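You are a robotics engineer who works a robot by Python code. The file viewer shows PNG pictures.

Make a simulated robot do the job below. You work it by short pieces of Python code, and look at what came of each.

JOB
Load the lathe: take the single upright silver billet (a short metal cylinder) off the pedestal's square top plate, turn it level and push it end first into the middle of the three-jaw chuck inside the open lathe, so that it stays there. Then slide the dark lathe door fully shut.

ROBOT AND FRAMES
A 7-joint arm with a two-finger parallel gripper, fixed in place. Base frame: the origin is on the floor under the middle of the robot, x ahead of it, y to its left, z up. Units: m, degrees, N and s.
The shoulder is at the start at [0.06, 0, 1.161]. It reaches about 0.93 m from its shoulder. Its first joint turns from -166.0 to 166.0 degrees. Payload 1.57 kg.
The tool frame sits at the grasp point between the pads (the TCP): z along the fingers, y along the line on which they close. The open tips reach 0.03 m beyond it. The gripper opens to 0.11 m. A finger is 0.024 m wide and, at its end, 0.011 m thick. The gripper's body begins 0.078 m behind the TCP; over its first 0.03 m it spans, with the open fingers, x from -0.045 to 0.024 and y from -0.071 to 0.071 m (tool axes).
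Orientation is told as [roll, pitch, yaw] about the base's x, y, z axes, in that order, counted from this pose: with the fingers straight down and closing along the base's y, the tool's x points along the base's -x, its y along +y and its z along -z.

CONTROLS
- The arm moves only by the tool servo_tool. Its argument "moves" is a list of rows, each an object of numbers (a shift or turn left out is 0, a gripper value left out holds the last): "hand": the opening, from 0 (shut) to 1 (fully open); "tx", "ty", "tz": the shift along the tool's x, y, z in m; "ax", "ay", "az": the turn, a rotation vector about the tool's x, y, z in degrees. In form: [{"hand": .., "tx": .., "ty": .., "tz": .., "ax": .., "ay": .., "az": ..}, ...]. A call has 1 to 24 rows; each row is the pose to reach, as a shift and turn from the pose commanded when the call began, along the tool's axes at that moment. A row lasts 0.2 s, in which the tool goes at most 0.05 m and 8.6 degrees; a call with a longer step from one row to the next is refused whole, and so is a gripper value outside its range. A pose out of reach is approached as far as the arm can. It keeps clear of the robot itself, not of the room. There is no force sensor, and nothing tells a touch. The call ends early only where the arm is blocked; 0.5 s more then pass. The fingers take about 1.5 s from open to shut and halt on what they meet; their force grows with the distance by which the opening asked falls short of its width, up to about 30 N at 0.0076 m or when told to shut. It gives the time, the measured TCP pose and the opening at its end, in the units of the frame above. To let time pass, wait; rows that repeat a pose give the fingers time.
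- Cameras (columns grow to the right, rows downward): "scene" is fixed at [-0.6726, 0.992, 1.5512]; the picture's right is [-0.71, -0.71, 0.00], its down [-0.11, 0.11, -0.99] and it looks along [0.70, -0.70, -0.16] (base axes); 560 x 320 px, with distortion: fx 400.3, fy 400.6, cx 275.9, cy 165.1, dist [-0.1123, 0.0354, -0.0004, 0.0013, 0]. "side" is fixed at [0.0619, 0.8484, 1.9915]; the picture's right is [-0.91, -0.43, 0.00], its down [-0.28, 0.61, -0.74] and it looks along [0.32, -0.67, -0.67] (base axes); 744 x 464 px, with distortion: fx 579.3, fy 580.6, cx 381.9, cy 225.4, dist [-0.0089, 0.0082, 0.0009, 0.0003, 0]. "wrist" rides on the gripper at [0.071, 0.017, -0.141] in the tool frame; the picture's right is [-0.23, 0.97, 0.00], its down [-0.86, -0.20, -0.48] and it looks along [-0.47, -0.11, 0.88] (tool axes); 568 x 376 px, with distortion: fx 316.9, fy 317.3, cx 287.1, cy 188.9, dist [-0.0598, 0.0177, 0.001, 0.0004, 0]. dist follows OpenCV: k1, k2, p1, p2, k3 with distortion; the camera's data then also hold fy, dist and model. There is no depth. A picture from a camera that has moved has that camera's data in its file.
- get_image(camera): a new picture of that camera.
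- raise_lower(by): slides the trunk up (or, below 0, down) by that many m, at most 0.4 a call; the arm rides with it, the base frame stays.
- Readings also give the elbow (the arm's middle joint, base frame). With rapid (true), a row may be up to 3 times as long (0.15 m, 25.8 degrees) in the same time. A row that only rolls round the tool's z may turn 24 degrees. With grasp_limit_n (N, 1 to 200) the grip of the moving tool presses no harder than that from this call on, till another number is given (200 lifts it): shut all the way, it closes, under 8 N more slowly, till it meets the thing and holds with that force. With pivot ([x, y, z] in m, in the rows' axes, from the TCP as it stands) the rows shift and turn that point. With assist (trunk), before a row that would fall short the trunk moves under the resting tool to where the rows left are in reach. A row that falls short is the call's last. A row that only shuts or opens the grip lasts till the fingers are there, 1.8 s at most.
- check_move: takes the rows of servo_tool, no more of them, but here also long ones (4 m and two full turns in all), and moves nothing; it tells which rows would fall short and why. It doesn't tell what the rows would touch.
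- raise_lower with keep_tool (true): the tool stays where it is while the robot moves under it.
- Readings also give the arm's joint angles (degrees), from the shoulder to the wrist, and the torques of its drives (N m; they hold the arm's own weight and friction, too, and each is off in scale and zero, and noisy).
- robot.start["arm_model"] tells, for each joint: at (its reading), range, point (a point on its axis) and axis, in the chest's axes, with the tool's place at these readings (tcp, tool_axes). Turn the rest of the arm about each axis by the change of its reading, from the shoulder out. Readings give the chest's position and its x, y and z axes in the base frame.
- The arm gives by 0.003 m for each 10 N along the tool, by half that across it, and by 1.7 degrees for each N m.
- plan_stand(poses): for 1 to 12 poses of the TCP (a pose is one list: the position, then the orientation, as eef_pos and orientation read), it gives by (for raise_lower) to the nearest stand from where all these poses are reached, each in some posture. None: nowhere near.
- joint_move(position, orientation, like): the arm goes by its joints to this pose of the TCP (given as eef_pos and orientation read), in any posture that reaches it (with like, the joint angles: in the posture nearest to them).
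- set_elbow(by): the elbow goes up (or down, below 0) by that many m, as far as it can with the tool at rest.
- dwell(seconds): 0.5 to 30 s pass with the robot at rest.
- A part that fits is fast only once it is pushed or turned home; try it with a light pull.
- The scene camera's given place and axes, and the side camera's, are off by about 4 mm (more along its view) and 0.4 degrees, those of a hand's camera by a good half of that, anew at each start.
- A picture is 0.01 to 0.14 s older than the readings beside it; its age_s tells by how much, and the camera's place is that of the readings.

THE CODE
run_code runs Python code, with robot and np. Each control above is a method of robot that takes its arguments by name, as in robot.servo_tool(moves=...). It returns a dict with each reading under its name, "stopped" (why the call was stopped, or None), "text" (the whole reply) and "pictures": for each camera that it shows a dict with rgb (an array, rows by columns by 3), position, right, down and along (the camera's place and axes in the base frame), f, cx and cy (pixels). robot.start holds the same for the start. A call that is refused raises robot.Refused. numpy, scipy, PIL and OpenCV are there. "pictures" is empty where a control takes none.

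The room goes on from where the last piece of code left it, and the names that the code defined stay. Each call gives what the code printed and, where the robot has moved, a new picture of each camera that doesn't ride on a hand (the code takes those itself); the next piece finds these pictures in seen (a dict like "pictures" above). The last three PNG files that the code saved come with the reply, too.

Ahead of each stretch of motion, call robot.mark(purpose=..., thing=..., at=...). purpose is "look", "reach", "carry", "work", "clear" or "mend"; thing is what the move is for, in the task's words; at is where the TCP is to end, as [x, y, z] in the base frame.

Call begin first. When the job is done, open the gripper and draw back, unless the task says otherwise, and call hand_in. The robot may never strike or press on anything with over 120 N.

Request:
begin()

```text
The code runs in /workdir/runs/start0.
clock: 0.0
eef_pos: [0.3913, -0.154, 1.3934]
orientation: [-0.1, 0.0, 0.0]
opening: 0.1098
joint angles: [25.0, -2.3, 2.5, 69.5, -0.2, 110.3, -24.8]
joint torques: [-0.98, -12.66, -13.28, -8.03, -0.01, 0.14, -0.08]
elbow: [0.0891, -0.0128, 1.474]
trunk travel left (down, up): [-0.568, 0.022]
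chest position: [-0.0004, -0.001, 1.1612]
chest axes: [[1.0, 0.0004, 0.0], [-0.0004, 1.0, 0.0], [0.0, 0.0, 1.0]]
at 0 s; pictures: scene, side
```

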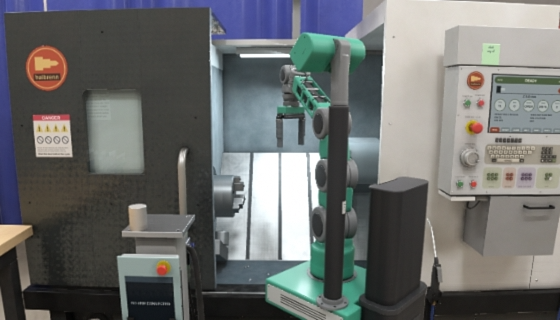

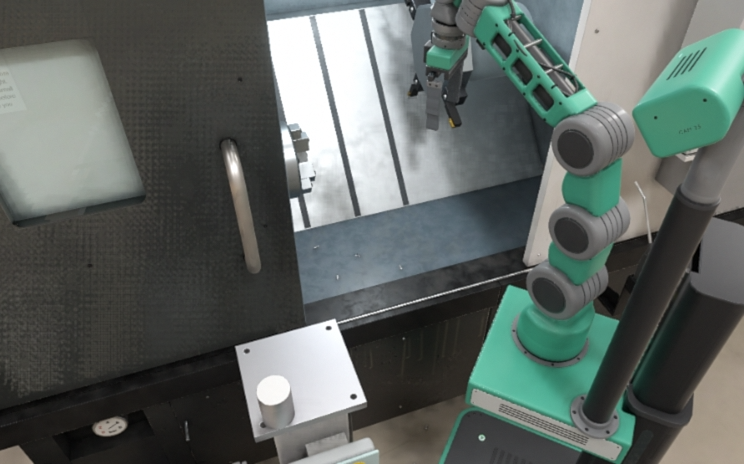

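```python
import cv2, json
from PIL import Image
st=robot.start
print(st.keys())
for k,v in st.items():
    if k not in('pictures',): print(k, v)
for k,p in st['pictures'].items():
    print(k,{a:b for a,b in p.items() if a!='rgb'})
w=robot.get_image(camera='wrist')
print(w['text'])
p=w['pictures']['wrist']; print({a:b for a,b in p.items() if a!='rgb'})
Image.fromarray(p['rgb']).resize((1136,752),Image.LANCZOS).save('wrist.png')
Image.fromarray(st['pictures']['scene']['rgb']).resize((1680,960),Image.LANCZOS).save('scene.png')
Image.fromarray(st['pictures']['side']['rgb']).resize((1488,928),Image.LANCZOS).save('side.png')
```

```text
dict_keys(['stopped', 'text', 'clock', 'eef_pos', 'orientation', 'opening', 'joint angles', 'joint torques', 'elbow', 'trunk travel left (down, up)', 'chest position', 'chest axes', 'pictures', 'arm_model'])
stopped None
text clock: 0.0
eef_pos: [0.3913, -0.154, 1.3934]
orientation: [-0.1, 0.0, 0.0]
opening: 0.1098
joint angles: [25.0, -2.3, 2.5, 69.5, -0.2, 110.3, -24.8]
joint torques: [-0.98, -12.66, -13.28, -8.03, -0.01, 0.14, -0.08]
elbow: [0.0891, -0.0128, 1.474]
trunk travel left (down, up): [-0.568, 0.022]
chest position: [-0.0004, -0.001, 1.1612]
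chest axes: [[1.0, 0.0004, 0.0], [-0.0004, 1.0, 0.0], [0.0, 0.0, 1.0]]
clock 0.0
eef_pos [0.3913, -0.154, 1.3934]
orientation [-0.1, 0.0, 0.0]
opening 0.1098
joint angles [25.0, -2.3, 2.5, 69.5, -0.2, 110.3, -24.8]
joint torques [-0.98, -12.66, -13.28, -8.03, -0.01, 0.14, -0.08]
elbow [0.0891, -0.0128, 1.474]
trunk travel left (down, up) [-0.568, 0.022]
chest position [-0.0004, -0.001, 1.1612]
chest axes [[1.0, 0.0004, 0.0], [-0.0004, 1.0, 0.0], [0.0, 0.0, 1.0]]
arm_model {'at': [24.98, -2.27, 2.5, 69.47, -0.19, 110.29, -24.8], 'range': [[-164.0, 164.0], [-84.0, 118.0], [-26.0, 95.0], [2.0, 147.0], [-84.0, 84.0], [-115.0, 115.0], [-172.0, 172.0]], 'point': [[0.06, 0.0, -0.164], [0.06, 0.0, 0.0001], [0.0544, 0.0026, 0.1564], [0.0886, -0.0133, 0.3126], [0.3259, -0.1239, 0.449], [0.3917, -0.1543, 0.4758], [0.3917, -0.1544, 0.4058]], 'axis': [[0.0, 0.0, -1.0], [0.4224, 0.9064, 0.0], [0.4224, 0.9064, 0.0], [0.4224, 0.9064, 0.0], [0.3144, -0.1465, -0.9379], [0.4195, 0.9078, -0.0012], [-0.0003, -0.0011, -1.0]], 'slides': [False, False, False, False, False, False, False], 'tcp': [0.3917, -0.1546, 0.2328], 'tool_axes': [[-1.0, 0.0001, 0.0003], [0.0001, 1.0, -0.0011], [-0.0003, -0.0011, -1.0]]}
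scene {'position': array([-0.6726,  0.992 ,  1.5512]), 'right': array([-0.7066, -0.7076,  0.    ]), 'down': array([-0.1137,  0.1135, -0.987 ]), 'along': array([ 0.6984, -0.6975, -0.1606]), 'f': 400.3, 'cx': 275.9, 'cy': 165.1, 'fy': 400.6, 'dist': array([-0.1123,  0.0354, -0.0004,  0.0013,  0.    ]), 'model': 'radial', 'age_s': 0.035}
wrist {'position': array([ 0.3211, -0.1379,  1.5337]), 'right': array([ 0.2289,  0.9734, -0.0012]), 'down': array([ 0.8545, -0.2004,  0.4793]), 'along': array([ 0.4664, -0.1107, -0.8777]), 'f': 316.9, 'cx': 287.1, 'cy': 188.9, 'fy': 317.3, 'dist': array([-0.0598,  0.0177,  0.001 ,  0.0004,  0.    ]), 'model': 'radial', 'age_s': 0.041}
side {'position': array([0.0619, 0.8484, 1.9915]), 'right': array([-0.9051, -0.4253,  0.    ]), 'down': array([-0.2847,  0.6059, -0.7428]), 'along': array([ 0.3159, -0.6723, -0.6695]), 'f': 579.3, 'cx': 381.9, 'cy': 225.4, 'fy': 580.6, 'dist': array([-0.0089,  0.0082,  0.0009,  0.0003,  0.    ]), 'model': 'radial', 'age_s': 0.031}
taken
{'position': array([ 0.3211, -0.1379,  1.5337]), 'right': array([ 0.2289,  0.9734, -0.0012]), 'down': array([ 0.8545, -0.2004,  0.4793]), 'along': array([ 0.4664, -0.1107, -0.8777]), 'f': 316.9, 'cx': 287.1, 'cy': 188.9, 'fy': 317.3, 'dist': array([-0.0598,  0.0177,  0.001 ,  0.0004,  0.    ]), 'model': 'radial', 'age_s': 0.041}
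at 0 s; pictures: wrist.png, scene.png, side.png
```

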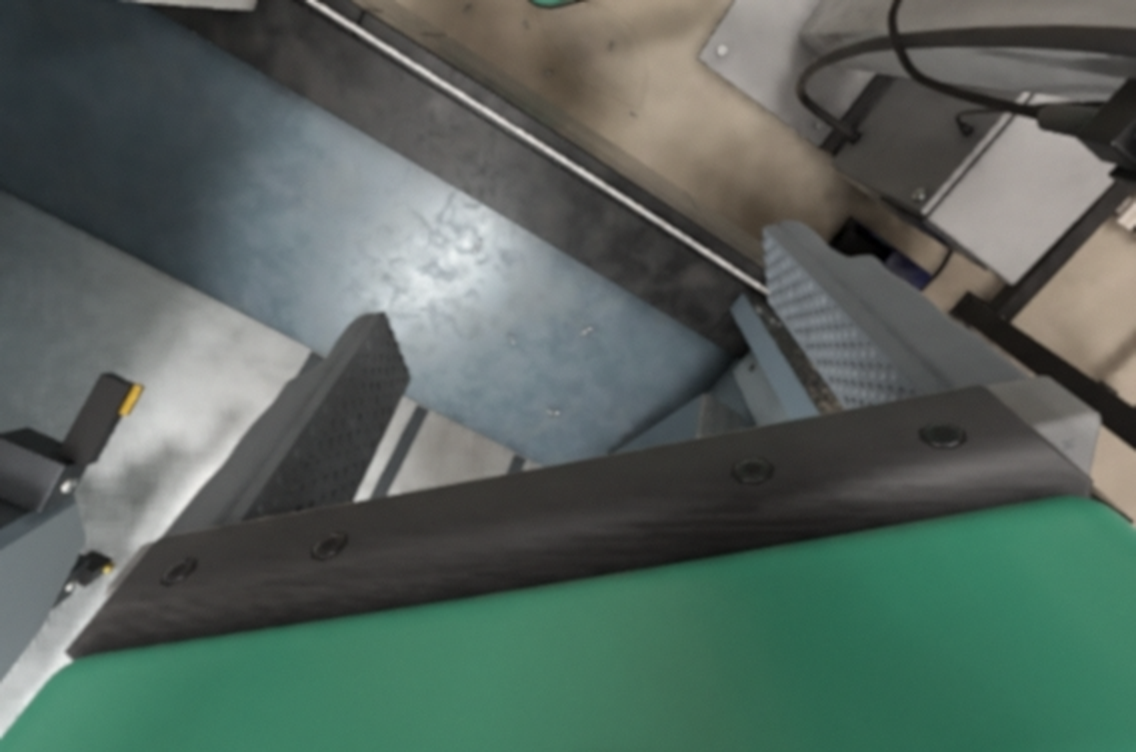

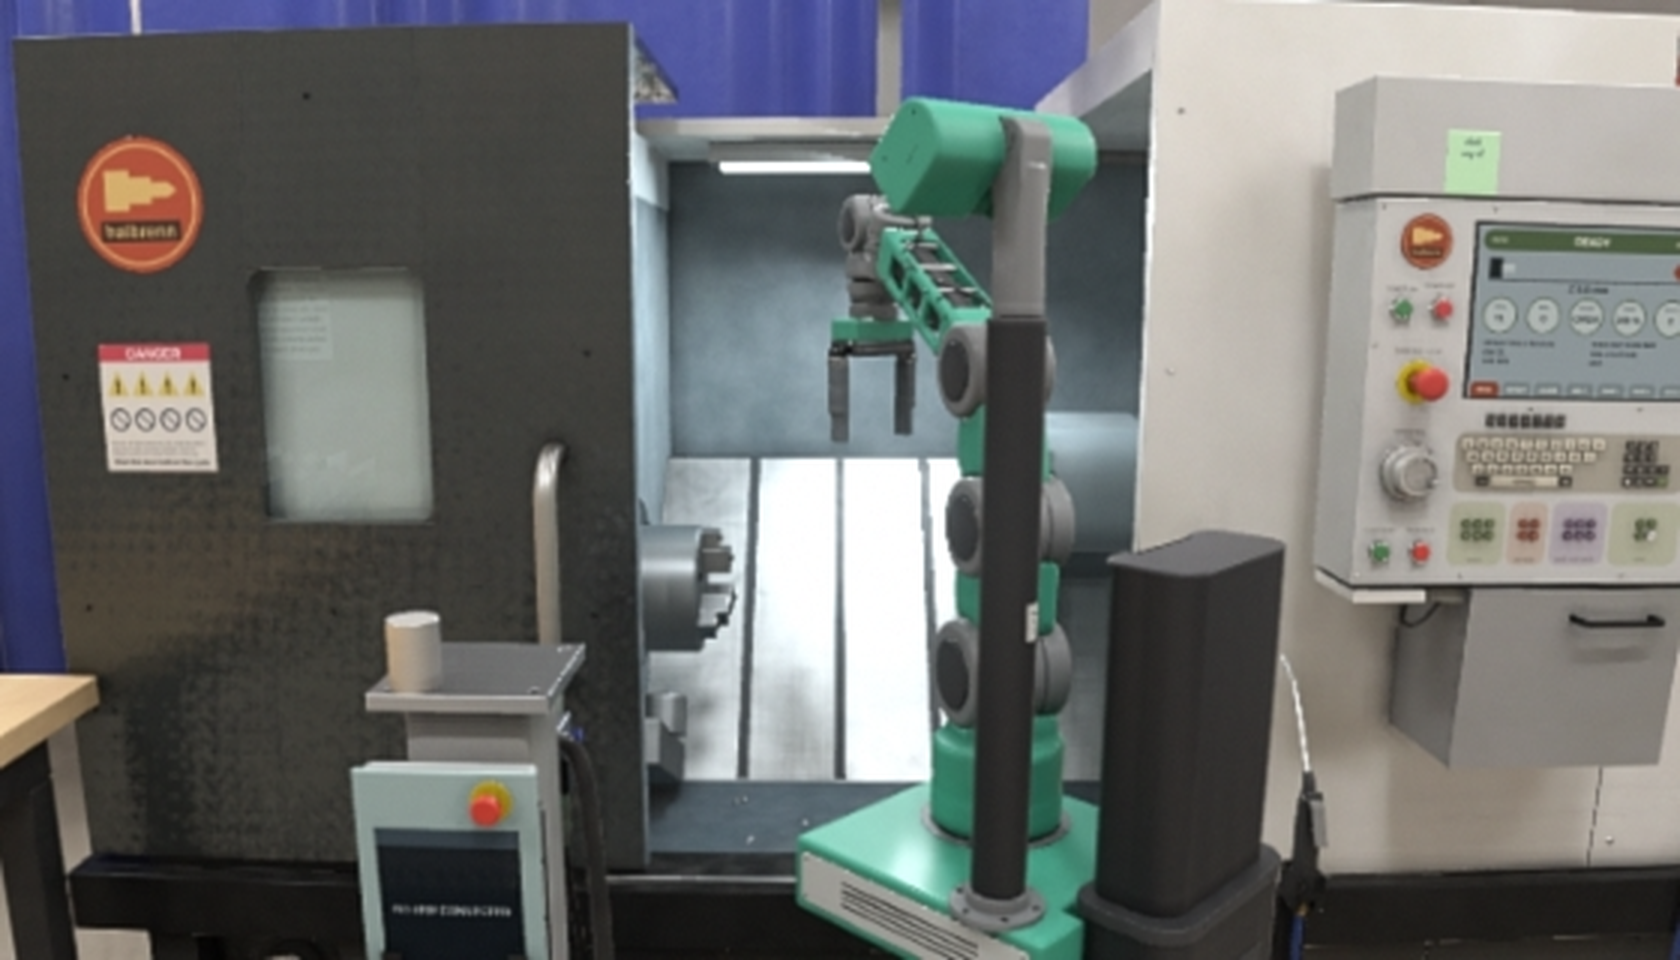

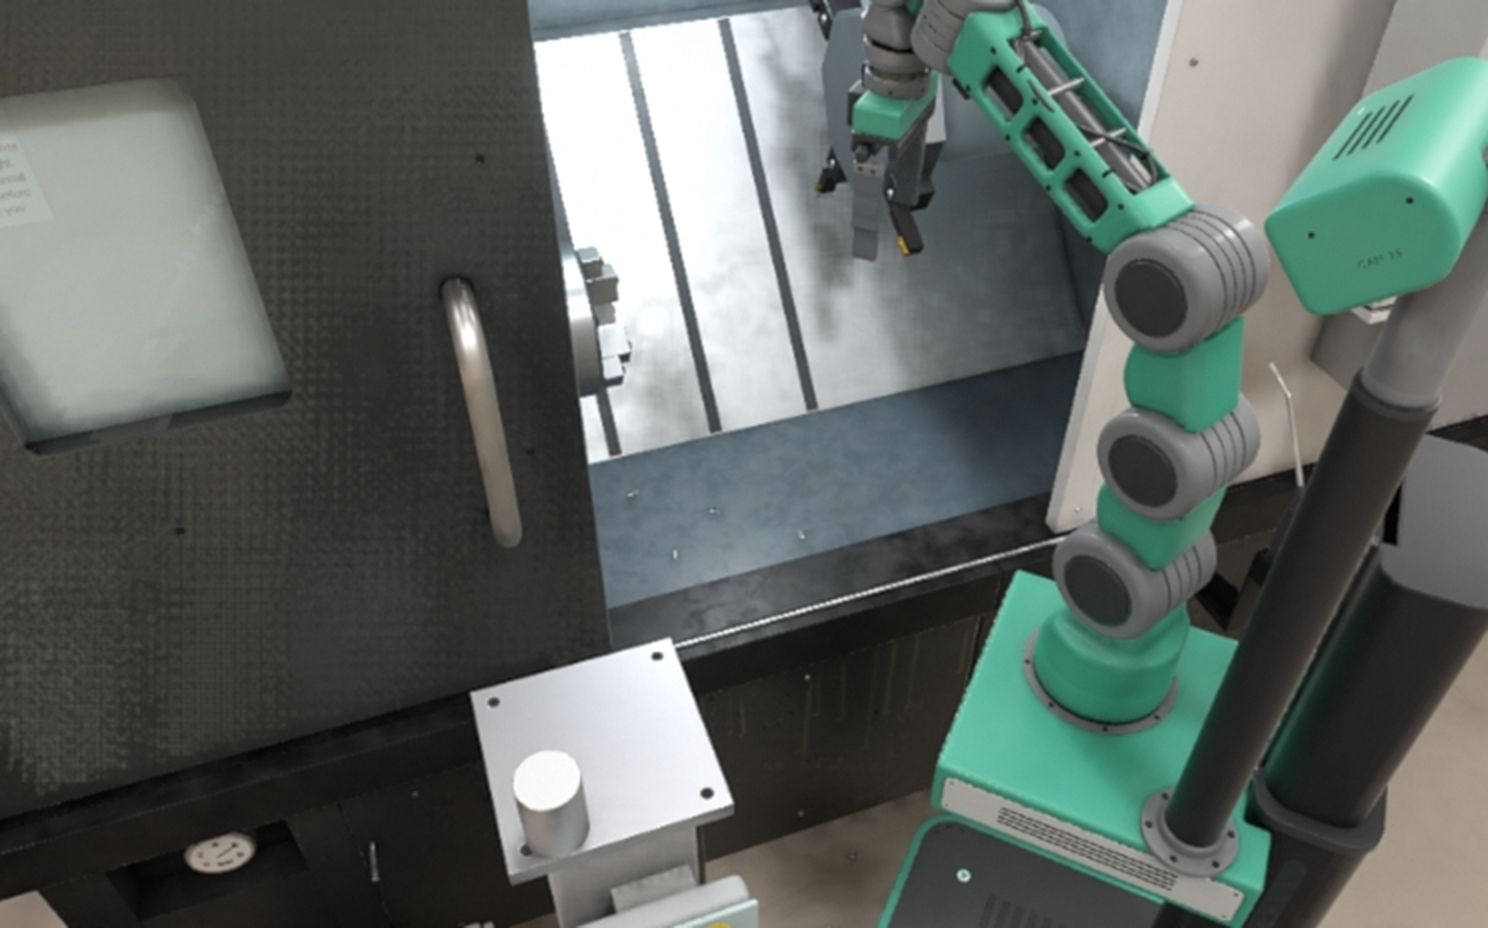

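```python
from scipy.spatial.transform import Rotation as Rot
from PIL import ImageDraw
def Kd(p):
    return np.array([[p['f'],0,p['cx']],[0,p.get('fy',p['f']),p['cy']],[0,0,1]]), np.array(p.get('dist',np.zeros(5)),float)
def camR(p):
    R=np.stack([p['right'],p['down'],p['along']],1).astype(float)
    u,s,vt=np.linalg.svd(R); return u@vt
def ray(p,uv):
    K,d=Kd(p)
    x=cv2.undistortPointsIter(np.array([[uv]],float),K,d,None,None,(cv2.TERM_CRITERIA_COUNT|cv2.TERM_CRITERIA_EPS,50,1e-10))[0,0]
    v=camR(p)@np.array([x[0],x[1],1]); return np.array(p['position'],float), v/np.linalg.norm(v)
def proj(p,P):
    K,d=Kd(p); P=np.atleast_2d(P).astype(float)
    Q=(P-np.array(p['position']))@camR(p)
    return cv2.projectPoints(Q.reshape(-1,1,3),np.zeros(3),np.zeros(3),K,d)[0].reshape(-1,2)
def tri(*obs):
    A=np.zeros((3,3));b=np.zeros(3);rs=[]
    for p,uv in obs:
        o,v=ray(p,uv);M=np.eye(3)-np.outer(v,v);A+=M;b+=M@o;rs.append((o,M))
    P=np.linalg.solve(A,b)
    return P,[round(float(np.linalg.norm(M@(P-o))),4) for o,M in rs]
def onplane(p,uv,n,d):
    o,v=ray(p,uv);n=np.array(n,float);t=(d-n@o)/(n@v);return o+t*v
def crop(p,box,s,name=None,grid=10,pts=None,lines=None,gamma=1.0):
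    x0,y0,x1,y1=box
    a=p['rgb']
    if gamma!=1: a=(255*(a/255.)**gamma).astype(np.uint8)
    im=Image.fromarray(a).crop(box).resize(((x1-x0)*s,(y1-y0)*s),Image.BICUBIC)
    d=ImageDraw.Draw(im)
    f=lambda u,v:((u-x0+.5)*s,(v-y0+.5)*s)
    if grid:
        for x in range((x0//grid+1)*grid,x1,grid):
            X=f(x,0)[0]; d.line([X,0,X,8],fill=(255,0,0)); d.text((X+2,8),str(x),fill=(255,60,0))
        for y in range((y0//grid+1)*grid,y1,grid):
            Y=f(0,y)[1]; d.line([0,Y,8,Y],fill=(255,0,0)); d.text((10,Y-5),str(y),fill=(255,60,0))
        for x in range((x0//grid+1)*grid,x1,grid):
            for y in range((y0//grid+1)*grid,y1,grid):
                X,Y=f(x,y); d.ellipse([X-1,Y-1,X+1,Y+1],fill=(255,0,0))
    if pts is not None:
        for u,v in pts:
            X,Y=f(u,v); d.ellipse([X-2,Y-2,X+2,Y+2],fill=(0,255,0))
    if lines is not None:
        for L in lines:
            d.line([f(u,v) for u,v in L],fill=(0,255,0))
    if name: im.save(name)
    return im
S0=st['pictures']['scene']; D0=st['pictures']['side']; W0=st['pictures']['wrist']
crop(S0,(110,135,260,255),8,'a.png')
crop(D0,(220,305,380,455),7,'b.png')
crop(D0,(205,105,335,285),6,'c.png')
```

```text
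at 0 s; pictures: a.png, b.png, c.png
```

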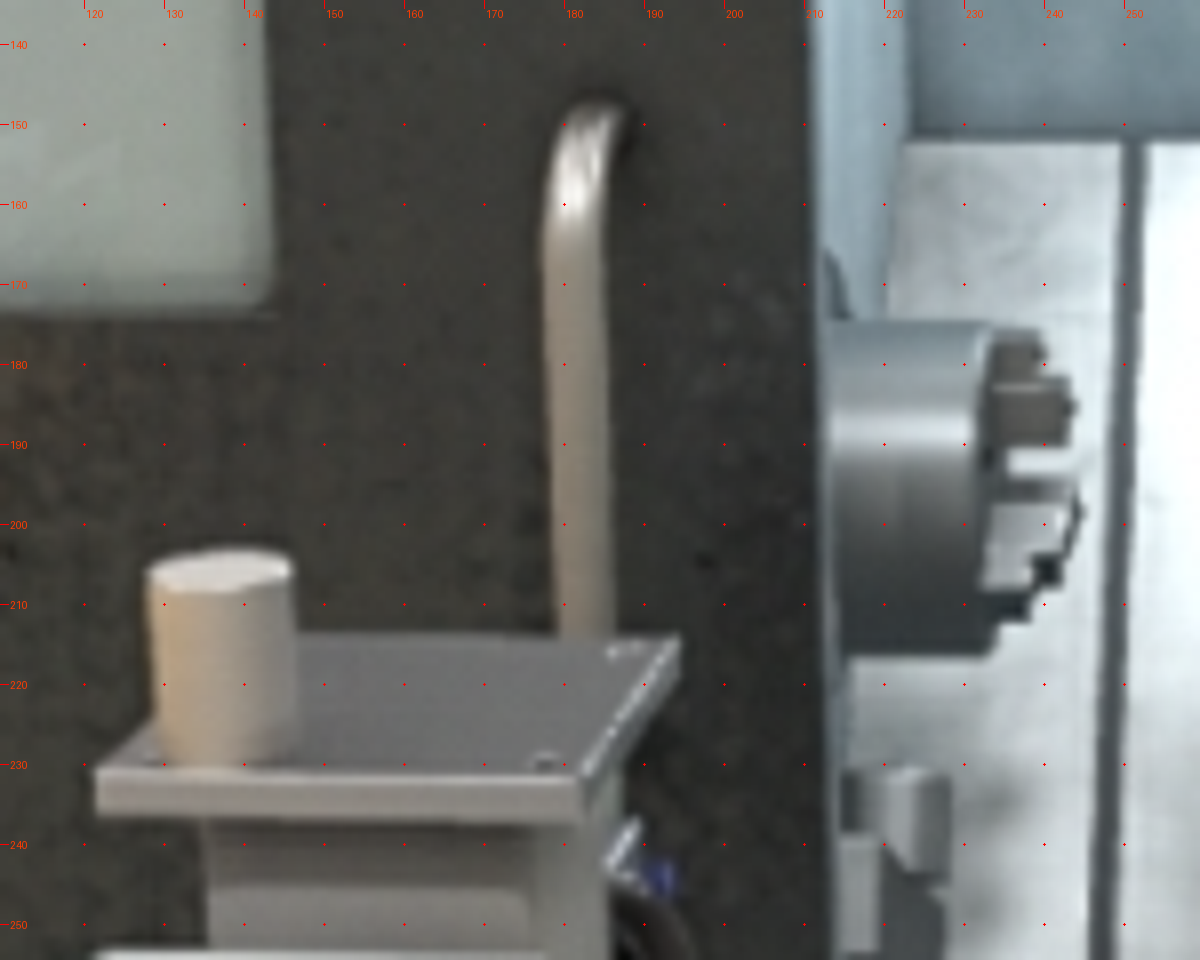

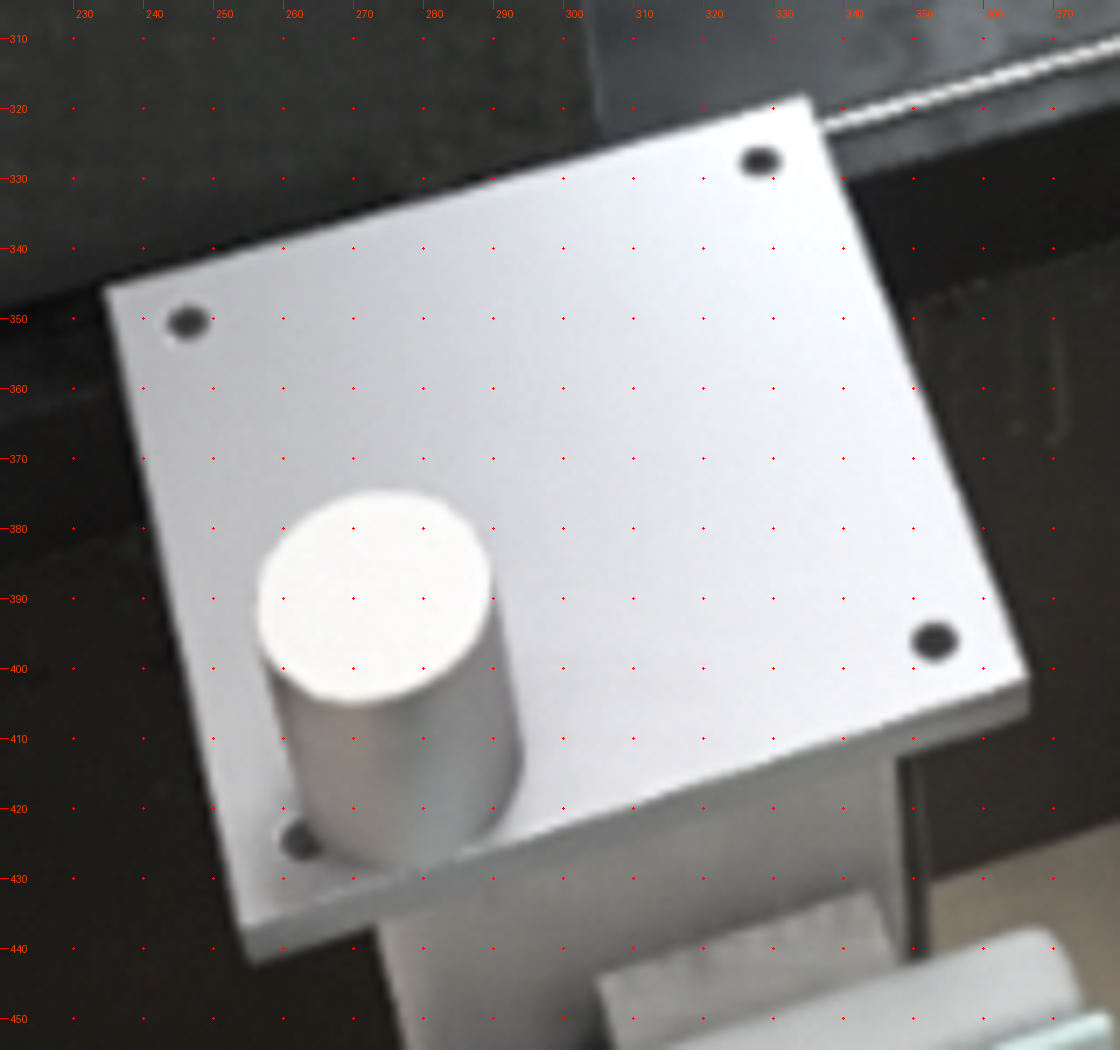

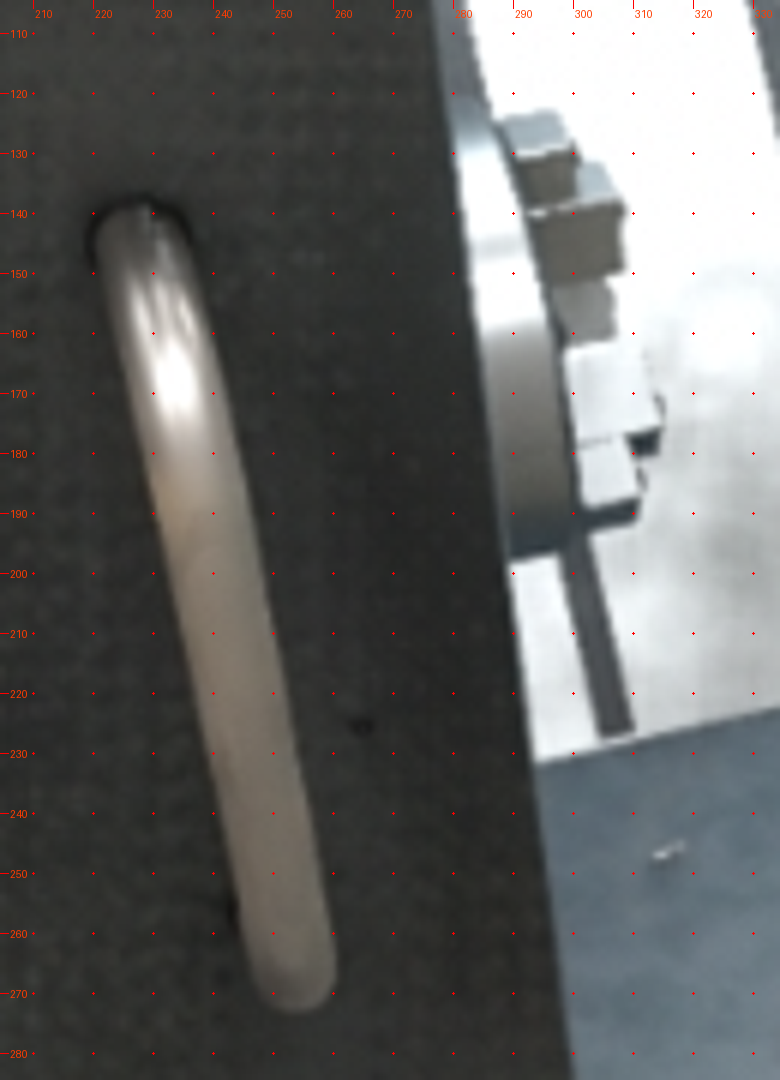

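```python
np.set_printoptions(precision=4,suppress=True)
F={'billet top':((136.9,205.7),(273.0,389.7)),
'plate near-left':((121.5,230.4),(254,437)),
'plate near-right':((182.2,231.6),(366.4,401.3)),
'plate far-right':((194.5,214),(334.8,318.2)),
'hole nr':((177.5,229.8),(353,396.1)),
'handle top mount':((184.5,150),(227.5,144)),
'door dot':((197.7,204.6),(264.5,225.5)),
'door dot2':((195.3,117.3),(239.8,79)),
'jaw top corner':((243.3,182.3),(308.5,138)),
'jaw front':((241.5,204.3),(314,176)),
'chip':((246.5,266.5),(315.5,246.5)),
}
for k,(a,b) in F.items(): print(k,*tri((S0,a),(D0,b)))
crop(S0,(200,160,260,230),14,'a.png',grid=5)
crop(D0,(270,110,330,210),10,'b.png',grid=5)
```

```text
billet top [0.4038 0.492  1.2493] [0.0014, 0.0014]
plate near-left [0.4166 0.5391 1.1815] [0.0015, 0.0015]
plate near-right [0.2918 0.4124 1.1791] [0.0024, 0.0024]
plate far-right [0.4151 0.2887 1.1805] [0.0029, 0.0029]
hole nr [0.3151 0.4135 1.1793] [0.0022, 0.0022]
handle top mount [0.7412 0.1135 1.349 ] [0.0023, 0.0023]
door dot [0.7144 0.0776 1.116 ] [0.0039, 0.0039]
door dot2 [0.7088 0.0793 1.4813] [0.0039, 0.0039]
jaw top corner [ 0.7687 -0.2194  1.1592] [0.0061, 0.0061]
jaw front [ 0.7459 -0.1898  1.0619] [0.0036, 0.0036]
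chip [ 0.8225 -0.2775  0.6956] [0.0057, 0.0057]
at 0 s; pictures: a.png, b.png
```

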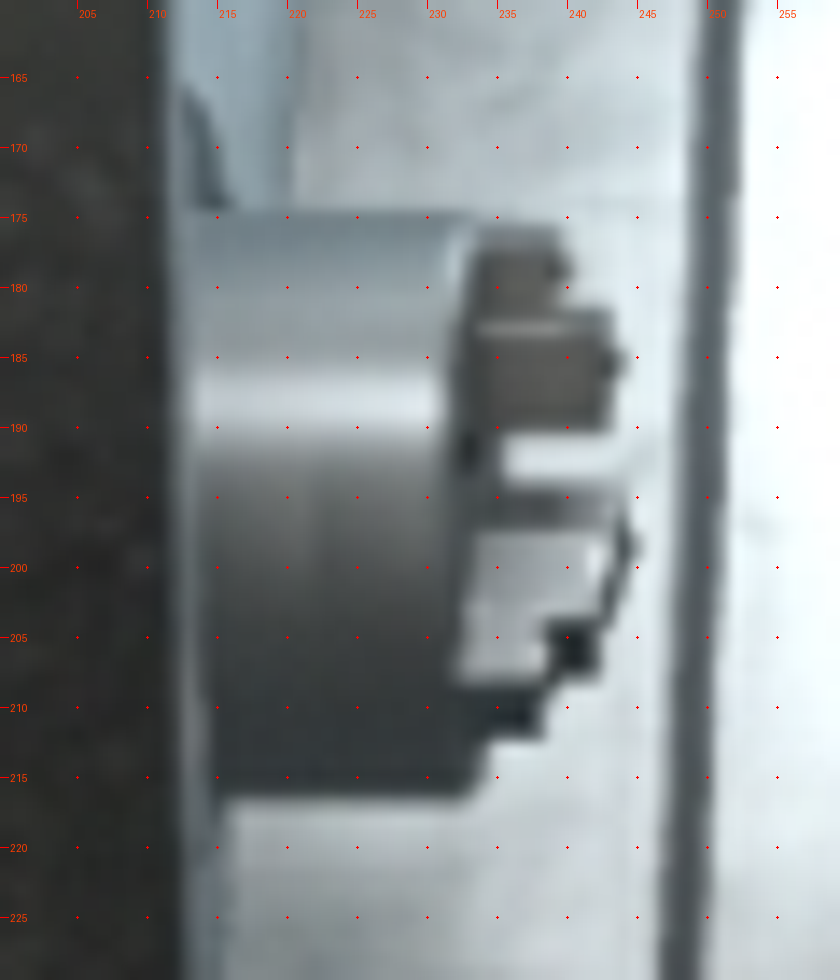

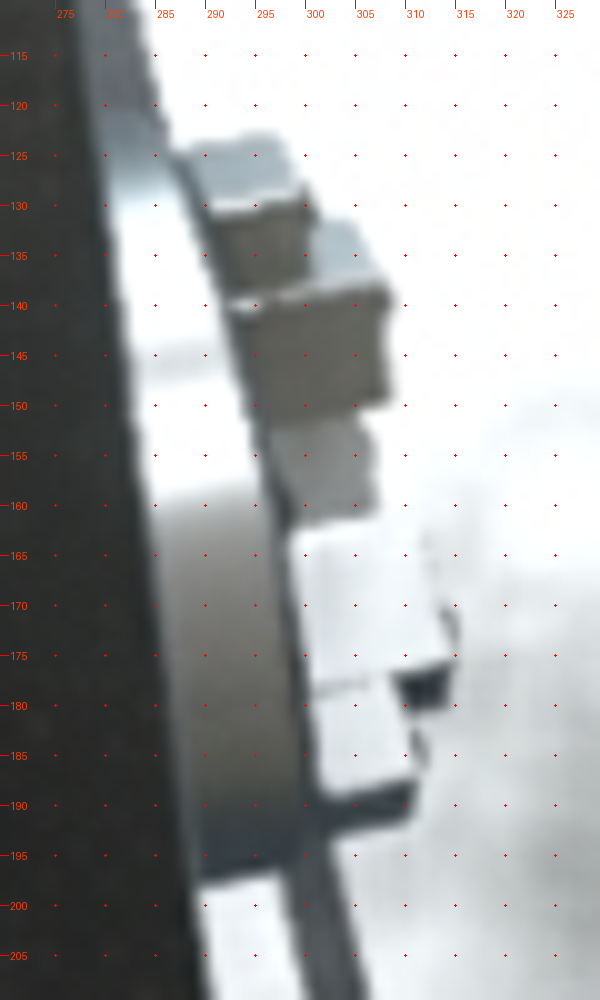

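```python
def ridge(p,a,b,half=4,n=40,sign=1):
    g=cv2.cvtColor(p['rgb'],cv2.COLOR_RGB2GRAY).astype(np.float32)
    from scipy.ndimage import map_coordinates
    a=np.array(a,float);b=np.array(b,float);t=(b-a)/np.linalg.norm(b-a);nn=np.array([-t[1],t[0]])
    out=[]
    s=np.arange(-half,half+.01,.1)
    for k in np.linspace(0,1,n):
        c=a+k*(b-a);Q=c+s[:,None]*nn
        v=map_coordinates(g,[Q[:,1],Q[:,0]],order=3)*sign
        w=np.clip(v-(v.max()+v.min())/2,0,None)
        out.append(c+nn*(w@s)/w.sum())
    return np.array(out)
def edge(p,a,b,half=4,n=40):
    g=cv2.cvtColor(p['rgb'],cv2.COLOR_RGB2GRAY).astype(np.float32)
    g=cv2.GaussianBlur(g,(0,0),0.7)
    from scipy.ndimage import map_coordinates
    a=np.array(a,float);b=np.array(b,float);t=(b-a)/np.linalg.norm(b-a);nn=np.array([-t[1],t[0]])
    out=[]
    s=np.arange(-half,half+.01,.05)
    for k in np.linspace(0,1,n):
        c=a+k*(b-a);Q=c+s[:,None]*nn
        v=np.abs(np.gradient(map_coordinates(g,[Q[:,1],Q[:,0]],order=3)))
        out.append(c+nn*s[np.argmax(v)])
    return np.array(out)
def lineplane(p,pts):
    V=np.array([ray(p,q)[1] for q in pts])
    for it in range(3):
        n=np.linalg.svd(V)[2][-1]; r=V@n
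        V=V[np.abs(r)<=max(2*r.std(),1e-5)]
    return n,r.std()*p['f']
def hdir(n):
    d=np.cross(n,[0,0,1]);d/=np.linalg.norm(d)
    return np.degrees(np.arctan2(d[1],d[0]))%180
L={}
L['rail side']=(D0,ridge(D0,(342,321),(525,270.5)))
L['rail wrist']=(W0,ridge(W0,(160,4),(378,142)))
L['bed low side']=(D0,edge(D0,(298,230.5),(535,177)))
L['sill side']=(D0,edge(D0,(310,302),(515,248)))
L['sill wrist']=(W0,edge(W0,(100,18),(355,175)))
L['door bottom side']=(D0,edge(D0,(10,408),(225,351)))
L['plate far']=(D0,edge(D0,(240,344),(330,319.5)))
for k,(p,q) in L.items():
    n,e=lineplane(p,q);print(k,hdir(n),e,n)
# rail 3D
n1=lineplane(*L['rail side'])[0];n2=lineplane(*L['rail wrist'])[0]
d=np.cross(n1,n2);d/=np.linalg.norm(d);print(d)
P=np.linalg.solve(np.array([n1,n2,d]),[n1@D0['position'],n2@W0['position'],0]);print(P)
n1=lineplane(*L['sill side'])[0];n2=lineplane(*L['sill wrist'])[0]
d=np.cross(n1,n2);d/=np.linalg.norm(d);print(d)
P=np.linalg.solve(np.array([n1,n2,d]),[n1@D0['position'],n2@W0['position'],0]);print(P)
```

```text
rail side 44.75378055117216 0.07364563298860169 [-0.5547  0.5595 -0.6158]
rail wrist 44.800745458428935 0.0505173628904153 [ 0.6967 -0.7015  0.15  ]
bed low side 44.70119509608526 0.08216926969036797 [-0.4735  0.4785 -0.7395]
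sill side 44.78027380468134 0.07610635045062895 [ 0.5348 -0.5389  0.6508]
sill wrist 44.77117602272117 0.10533812286232395 [-0.6789  0.6843 -0.2661]
door bottom side 44.839857528515665 0.083341726680632 [ 0.5511 -0.5542  0.6238]
plate far 44.74673186371936 0.048354634117277584 [ 0.5512 -0.5561  0.6221]
[-0.7094 -0.7048 -0.0013]
[ 0.3169 -0.3203  0.7   ]
[-0.71   -0.7042  0.0003]
[ 0.3923 -0.3953  0.6903]
at 0 s; pictures: none, as the robot has not moved
```

```python
ang=np.radians(44.78)
U=np.array([-np.cos(ang),-np.sin(ang),0]);V=np.array([np.sin(ang),-np.cos(ang),0]);Z=np.array([0,0,1.])
LM=np.stack([U,V,Z],1)
toL=lambda P:np.asarray(P)@LM
toB=lambda q:np.asarray(q,float)@LM.T
for k,(a,b) in F.items(): print(k,toL(tri((S0,a),(D0,b))[0]))
P,e=tri((D0,(451.5,122)),(W0,(65.5,200)));print('insert1',toL(P),e)
P,e=tri((D0,(409,95)),(W0,(53,284)));print('insert2',toL(P),e)
# vertical edges
def vert(p1,q1,p2,q2):
    n1=lineplane(p1,q1)[0];n2=lineplane(p2,q2)[0]
    d=np.cross(n1,n2);d/=np.linalg.norm(d)
    P=np.linalg.solve(np.array([n1,n2,Z]),[n1@p1['position'],n2@p2['position'],1.2]);return toL(P),toL(d)
print('door edge',vert(S0,edge(S0,(209.7,20),(212.5,220),3),D0,edge(D0,(265,10),(303,300),3)))
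print('right jamb',vert(S0,edge(S0,(385,30),(379.5,170),3),D0,edge(D0,(584,5),(571,65),3)))
print('handle',vert(S0,ridge(S0,(181.2,168),(182.6,210),7),D0,ridge(D0,(238.5,190),(251,255),12)))
crop(D0,(380,0,640,300),4,'a.png',grid=20)
crop(S0,(330,0,450,310),4,'b.png',grid=20)
```

```text
billet top [-0.6332 -0.0648  1.2493]
plate near-left [-0.6754 -0.0892  1.1815]
plate near-right [-0.4976 -0.0872  1.1791]
plate far-right [-0.498   0.0875  1.1805]
hole nr [-0.5149 -0.0716  1.1793]
handle top mount [-0.606   0.4415  1.349 ]
door dot [-0.5618  0.4482  1.116 ]
door dot2 [-0.5589  0.443   1.4813]
jaw top corner [-0.3911  0.6971  1.1592]
jaw front [-0.3958  0.6601  1.0619]
chip [-0.3884  0.7763  0.6956]
insert1 [0.0519 0.7665 1.0681] [0.002, 0.002]
insert2 [0.0694 1.151  0.9532] [0.0018, 0.0018]
door edge (array([-0.4988,  0.4682,  1.2   ]), array([ 0.0053, -0.0056,  1.    ]))
right jamb (array([0.2058, 0.4986, 1.2   ]), array([-0.0083, -0.0049, -1.    ]))
handle (array([-0.6077,  0.3804,  1.2   ]), array([0.0001, 0.0638, 0.998 ]))
at 0 s; pictures: a.png, b.png
```

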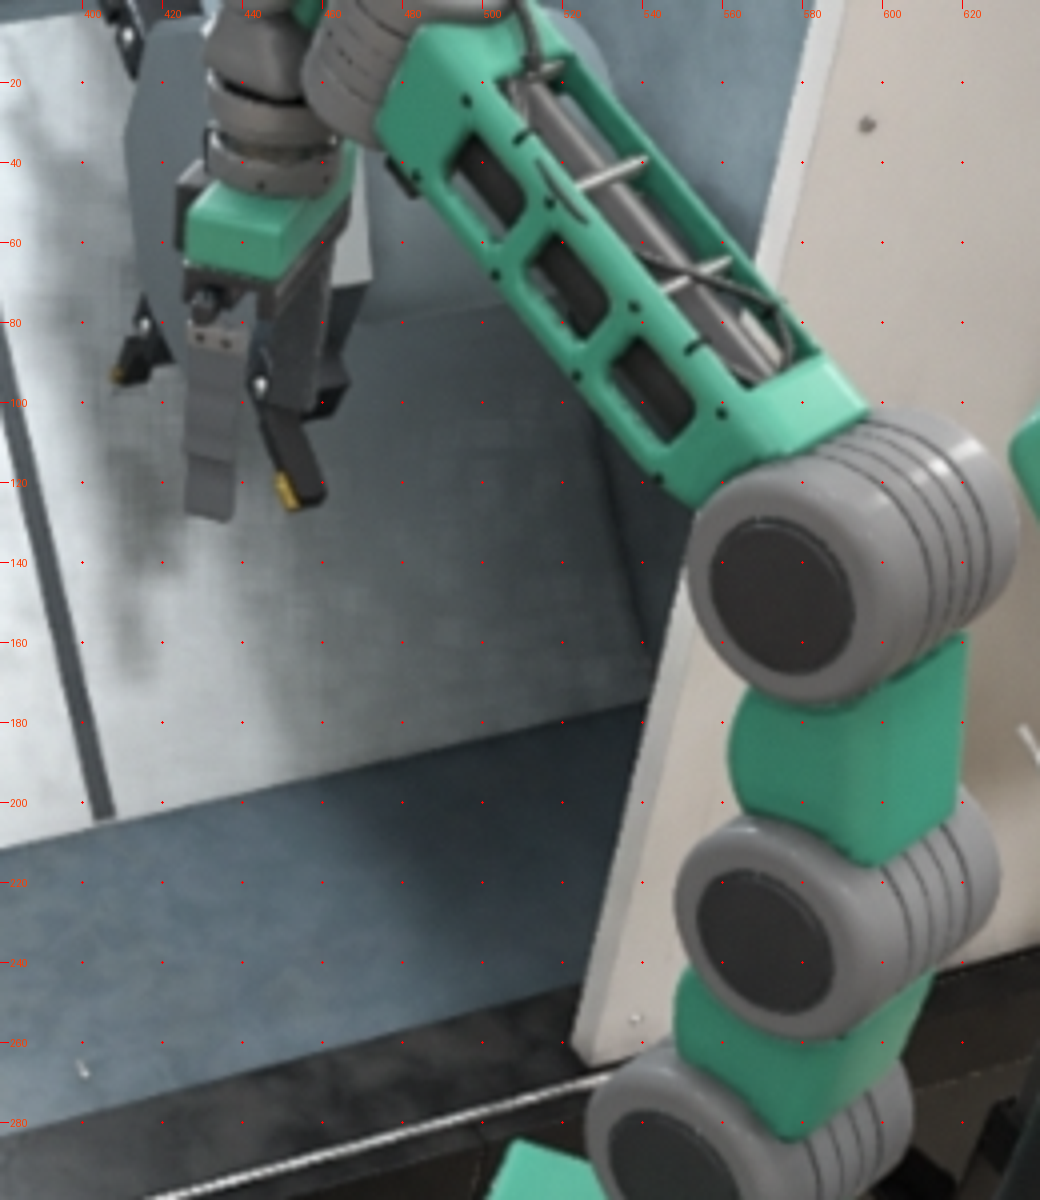

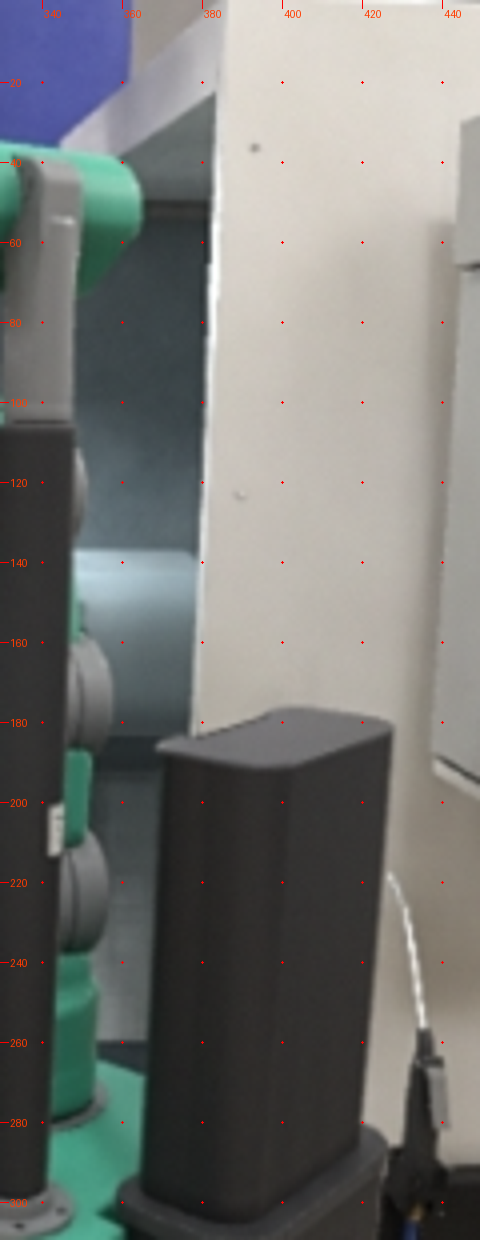

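```python
from scipy.optimize import least_squares
AM=st['arm_model'];q0=np.array(AM['at']);PT=np.array(AM['point']);AX=np.array(AM['axis']);AX=AX/np.linalg.norm(AX,axis=1)[:,None]
RG=np.array(AM['range']);TA=np.array(AM['tool_axes']).T
u_,_,vt_=np.linalg.svd(TA);TA=u_@vt_
CH=np.array(st['chest position'])
def fk(q,ch=None):
    ch=CH if ch is None else ch
    R=np.eye(3);t=np.zeros(3);pts=[]
    for i in range(7):
        pts.append(R@PT[i]+t+ch)
        Ri=Rot.from_rotvec(AX[i]*np.radians(q[i]-q0[i])).as_matrix()
        t=t+R@(PT[i]-Ri@PT[i]);R=R@Ri
    return R@np.array(AM['tcp'])+t+ch,R@TA,np.array(pts)
def ik(P,R,qs,ch=None,w=2e-4):
    qs=np.clip(qs,RG[:,0]+1e-3,RG[:,1]-1e-3)
    def f(q):
        p,r,_=fk(q,ch);return np.r_[(p-P)*10,Rot.from_matrix(r@R.T).as_rotvec()*2,w*(q-qs)]
    s=least_squares(f,qs,bounds=(RG[:,0],RG[:,1]));r=f(s.x)
    return s.x,np.linalg.norm(r[:3])/10,np.degrees(np.linalg.norm(r[3:6])/2)
R0=np.diag([-1.,1,-1])
def o2R(o): return Rot.from_euler('xyz',o,degrees=True).as_matrix()@R0
def R2o(R): return Rot.from_matrix(R@R0.T).as_euler('xyz',degrees=True)
def toolR(a,h,al):
    al=np.radians(al);z=np.cos(al)*a+np.sin(al)*h;x=-np.sin(al)*a+np.cos(al)*h
    return np.stack([x,np.cross(z,x),z],1)
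for al in (30,35,40):
    q=q0
    for nm,P,R in [('pick',toB([-0.633,-0.07,1.26]),toolR(-Z,V,al)),('pre',toB([-0.25,0.60,1.1]),toolR(-U,V,al)),('ins',toB([-0.36,0.705,1.1]),toolR(-U,V,al))]:
        if nm=='pick': q=np.array([-55,20,20,60,0,90,-80.])
        q,e,ea=ik(P,R,q);print(al,nm,q.round(0),round(e,4),round(ea,2),toL(fk(q)[2][3:]).round(2).tolist())
def doorR(pitch,yaw=0,flip=False):
    p=np.radians(pitch);z=np.cos(p)*V-np.sin(p)*Z;x=-(np.sin(p)*V+np.cos(p)*Z)
    if flip:x=-x
    R=np.stack([x,np.cross(z,x),z],1)
    return Rot.from_rotvec(Z*np.radians(yaw)).as_matrix()@R
for pitch in (30,45,55):
  for z in (1.15,1.25):
    q=np.array([-20,20,20,60,0,40,0.])
    for u in (-0.606,-0.4,-0.2,-0.05,0.1):
        q,e,ea=ik(toB([u,0.38,z]),doorR(pitch),q);print(pitch,z,u,q.round(0),round(e,4),round(ea,2))
```

```text
30 pick [ -74.   44.  -13.   56.   84.   60. -151.] 0.0367 20.47 [[-0.23, -0.07, 1.39], [-0.49, -0.21, 1.44], [-0.53, -0.15, 1.44], [-0.55, -0.12, 1.38]]
30 pre [  56.   38.   16.   96.  -80.  -17. -149.] 0.0 0.01 [[0.0, 0.28, 1.35], [0.03, 0.46, 1.11], [-0.04, 0.48, 1.1], [-0.1, 0.51, 1.1]]
30 ins [  41.   54.    7.   72.  -64.  -22. -128.] 0.0 0.0 [[-0.06, 0.32, 1.3], [-0.08, 0.56, 1.12], [-0.15, 0.58, 1.1], [-0.21, 0.62, 1.1]]
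35 pick [ -76.   44.  -13.   58.   84.   56. -150.] 0.0378 21.86 [[-0.23, -0.07, 1.39], [-0.48, -0.22, 1.43], [-0.53, -0.16, 1.43], [-0.55, -0.13, 1.38]]
35 pre [  54.   34.   19.   99.  -77.  -23. -150.] 0.0 0.01 [[-0.0, 0.27, 1.36], [0.02, 0.44, 1.12], [-0.05, 0.46, 1.1], [-0.11, 0.5, 1.1]]
35 ins [  39.   50.    9.   76.  -59.  -28. -128.] 0.0 0.0 [[-0.07, 0.31, 1.31], [-0.09, 0.54, 1.13], [-0.16, 0.57, 1.1], [-0.22, 0.61, 1.1]]
40 pick [ -77.   44.  -13.   60.   84.   52. -150.] 0.0387 23.31 [[-0.23, -0.07, 1.39], [-0.48, -0.23, 1.42], [-0.52, -0.17, 1.42], [-0.55, -0.13, 1.37]]
40 pre [  53.   30.   22.  102.  -74.  -29. -150.] 0.0 0.01 [[-0.01, 0.26, 1.37], [0.01, 0.42, 1.12], [-0.06, 0.44, 1.1], [-0.12, 0.49, 1.1]]
40 ins [  37.   45.   12.   80.  -53.  -33. -126.] 0.0 0.0 [[-0.08, 0.3, 1.32], [-0.11, 0.53, 1.13], [-0.17, 0.55, 1.1], [-0.23, 0.59, 1.1]]
30 1.15 -0.606 [-40.  45.  13.  47.  76.  27.  18.] 0.0 0.01
30 1.15 -0.4 [-36.  -2.  28. 103.  64.  18.  40.] 0.0 0.0
30 1.15 -0.2 [-25. -38.  24. 141.  56.  12.  36.] 0.0 0.0
30 1.15 -0.05 [ 36. -84.  39. 147.   8.  19.   2.] 0.0017 0.46
30 1.15 0.1 [113. -62.  50. 130. -57.  17. -27.] 0.0 0.01
30 1.25 -0.606 [-40.  57. -13.  45.  84.  30.   0.] 0.0014 0.95
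30 1.25 -0.4 [-36.   6.  -2. 110.  69.  24.  26.] 0.0 0.01
30 1.25 -0.2 [-26. -29.  -4. 143.  62.  22.  20.] 0.0 0.0
30 1.25 -0.05 [ 36. -63.   9. 147.   9.  27.   1.] 0.0001 0.03
30 1.25 0.1 [114. -42.  13. 136. -61.  23. -17.] 0.0 0.01
45 1.15 -0.606 [-36.  50.   4.  44.  74.  43.  10.] 0.0 0.01
45 1.15 -0.4 [-29.  -1.  18. 103.  53.  31.  34.] 0.0 0.01
45 1.15 -0.2 [-11. -35.  16. 136.  41.  27.  25.] 0.0 0.0
45 1.15 -0.05 [ 41. -54.  15. 147.   4.  28.   2.] 0.0 0.01
45 1.15 0.1 [ 99. -39.  18. 137. -40.  27. -23.] 0.0 0.01
45 1.25 -0.606 [-36.  57. -13.  38.  84.  45.  -8.] 0.008 4.12
45 1.25 -0.4 [-30.   5.  -2. 101.  62.  40.  19.] 0.0 0.01
45 1.25 -0.2 [-14. -28.  -3. 132.  51.  38.  12.] 0.0 0.0
45 1.25 -0.05 [ 40. -44.  -6. 143.   5.  42.   0.] 0.0 0.01
45 1.25 0.1 [101. -30.  -4. 134. -49.  39. -11.] 0.0 0.01
55 1.15 -0.606 [-33.  63. -13.  39.  79.  55.  -1.] 0.0011 0.55
55 1.15 -0.4 [-23.   7.   0. 108.  45.  40.  32.] 0.0 0.01
55 1.15 -0.2 [ -3. -23.  -0. 138.  32.  36.  22.] 0.0 0.0
55 1.15 -0.05 [ 42. -38.  -1. 147.   2.  37.   1.] 0.0 0.01
55 1.15 0.1 [ 90. -27.   1. 139. -30.  36. -20.] 0.0 0.0
55 1.25 -0.606 [-33.  55. -13.  39.  81.  55.  -8.] 0.0138 6.9
55 1.25 -0.4 [-25.   7.  -2.  95.  59.  51.  15.] 0.0 0.01
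55 1.25 -0.2 [ -6. -24.  -3. 125.  43.  50.   9.] 0.0 0.0
55 1.25 -0.05 [ 41. -38.  -5. 134.   4.  53.   0.] 0.0 0.01
55 1.25 0.1 [ 93. -26.  -4. 127. -41.  50.  -8.] 0.0 0.01
at 0 s; pictures: none, as the robot has not moved
```

```python
def radial_edges(p,c,rx,ry,angs,half=3):
    from scipy.ndimage import map_coordinates
    g=cv2.GaussianBlur(cv2.cvtColor(p['rgb'],cv2.COLOR_RGB2GRAY).astype(np.float32),(0,0),0.5)
    out=[];s=np.arange(-half,half+.01,.05)
    for a in np.radians(angs):
        b=np.array(c)+[rx*np.cos(a),ry*np.sin(a)];n=np.array([ry*np.cos(a),rx*np.sin(a)]);n/=np.linalg.norm(n)
        Q=b+s[:,None]*n;v=np.abs(np.gradient(map_coordinates(g,[Q[:,1],Q[:,0]],order=3)))
        out.append(b+n*s[np.argmax(v)])
    return np.array(out)
E=radial_edges(D0,(273,389.7),16.5,15,np.arange(0,360,10))
def circfit(xy):
    A=np.c_[2*xy,np.ones(len(xy))];s=np.linalg.lstsq(A,(xy**2).sum(1),rcond=None)[0];r=np.sqrt(s[2]+s[:2]@s[:2]);return s[:2],r,np.std(np.linalg.norm(xy-s[:2],axis=1))
for z in (1.245,1.25,1.255):
    Q=toL(np.array([onplane(D0,e,Z,z) for e in E]));print(z,circfit(Q[:,:2]))
for c in [(254,437),(366.4,401.3),(334.8,318.2),(234.3,345.5)]: print(toL(onplane(D0,c,Z,1.18)))
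def circ(c,ax,r,n=60):
    ax=ax/np.linalg.norm(ax);e1=np.cross(ax,[0.3,0.5,0.81]);e1/=np.linalg.norm(e1);e2=np.cross(ax,e1)
    t=np.linspace(0,2*np.pi,n);return c+r*(np.cos(t)[:,None]*e1+np.sin(t)[:,None]*e2)
c,r,_=circfit(toL(np.array([onplane(D0,e,Z,1.25) for e in E]))[:,:2])
crop(D0,(245,365,305,440),12,'a.png',grid=0,lines=[proj(D0,circ(toB([*c,z]),Z,r)) for z in (1.25,1.18)])
crop(S0,(115,195,160,240),16,'b.png',grid=0,lines=[proj(S0,circ(toB([*c,z]),Z,r)) for z in (1.25,1.18)])
# check the fixed cameras against the robot's own fingertips
Rt=o2R(st['orientation']);Pt=np.array(st['eef_pos'])
def fingerlines(P,R,op):
    Ls=[]
    for s in(-1,1):
        ya=s*op/2;yb=s*(op/2+0.011)
        Ls.append([P+R@np.array(x) for x in[(-.012,ya,.03),(.012,ya,.03),(.012,yb,.03),(-.012,yb,.03),(-.012,ya,.03)]])
        for xx in(-.012,.012): Ls.append([P+R@np.array(x) for x in[(xx,ya,.03),(xx,ya,-.03)]])
    return Ls
crop(W0,(60,80,568,300),3,'c.png',grid=0,lines=[proj(W0,np.array(l)) for l in fingerlines(Pt,Rt,0.1098)])
```

```text
1.245 (array([-0.6344, -0.0622]), np.float64(0.02469575385850448), np.float64(0.0003662989130405804))
1.25 (array([-0.6344, -0.0655]), np.float64(0.02453034358483268), np.float64(0.00036384547089028755))
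1.255 (array([-0.6345, -0.0688]), np.float64(0.024364933311169505), np.float64(0.0003613920287399854))
[-0.6767 -0.0891  1.18  ]
[-0.5   -0.089  1.18 ]
[-0.5007  0.0861  1.18  ]
[-0.6784  0.0869  1.18  ]
at 0 s; pictures: a.png, b.png, c.png
```

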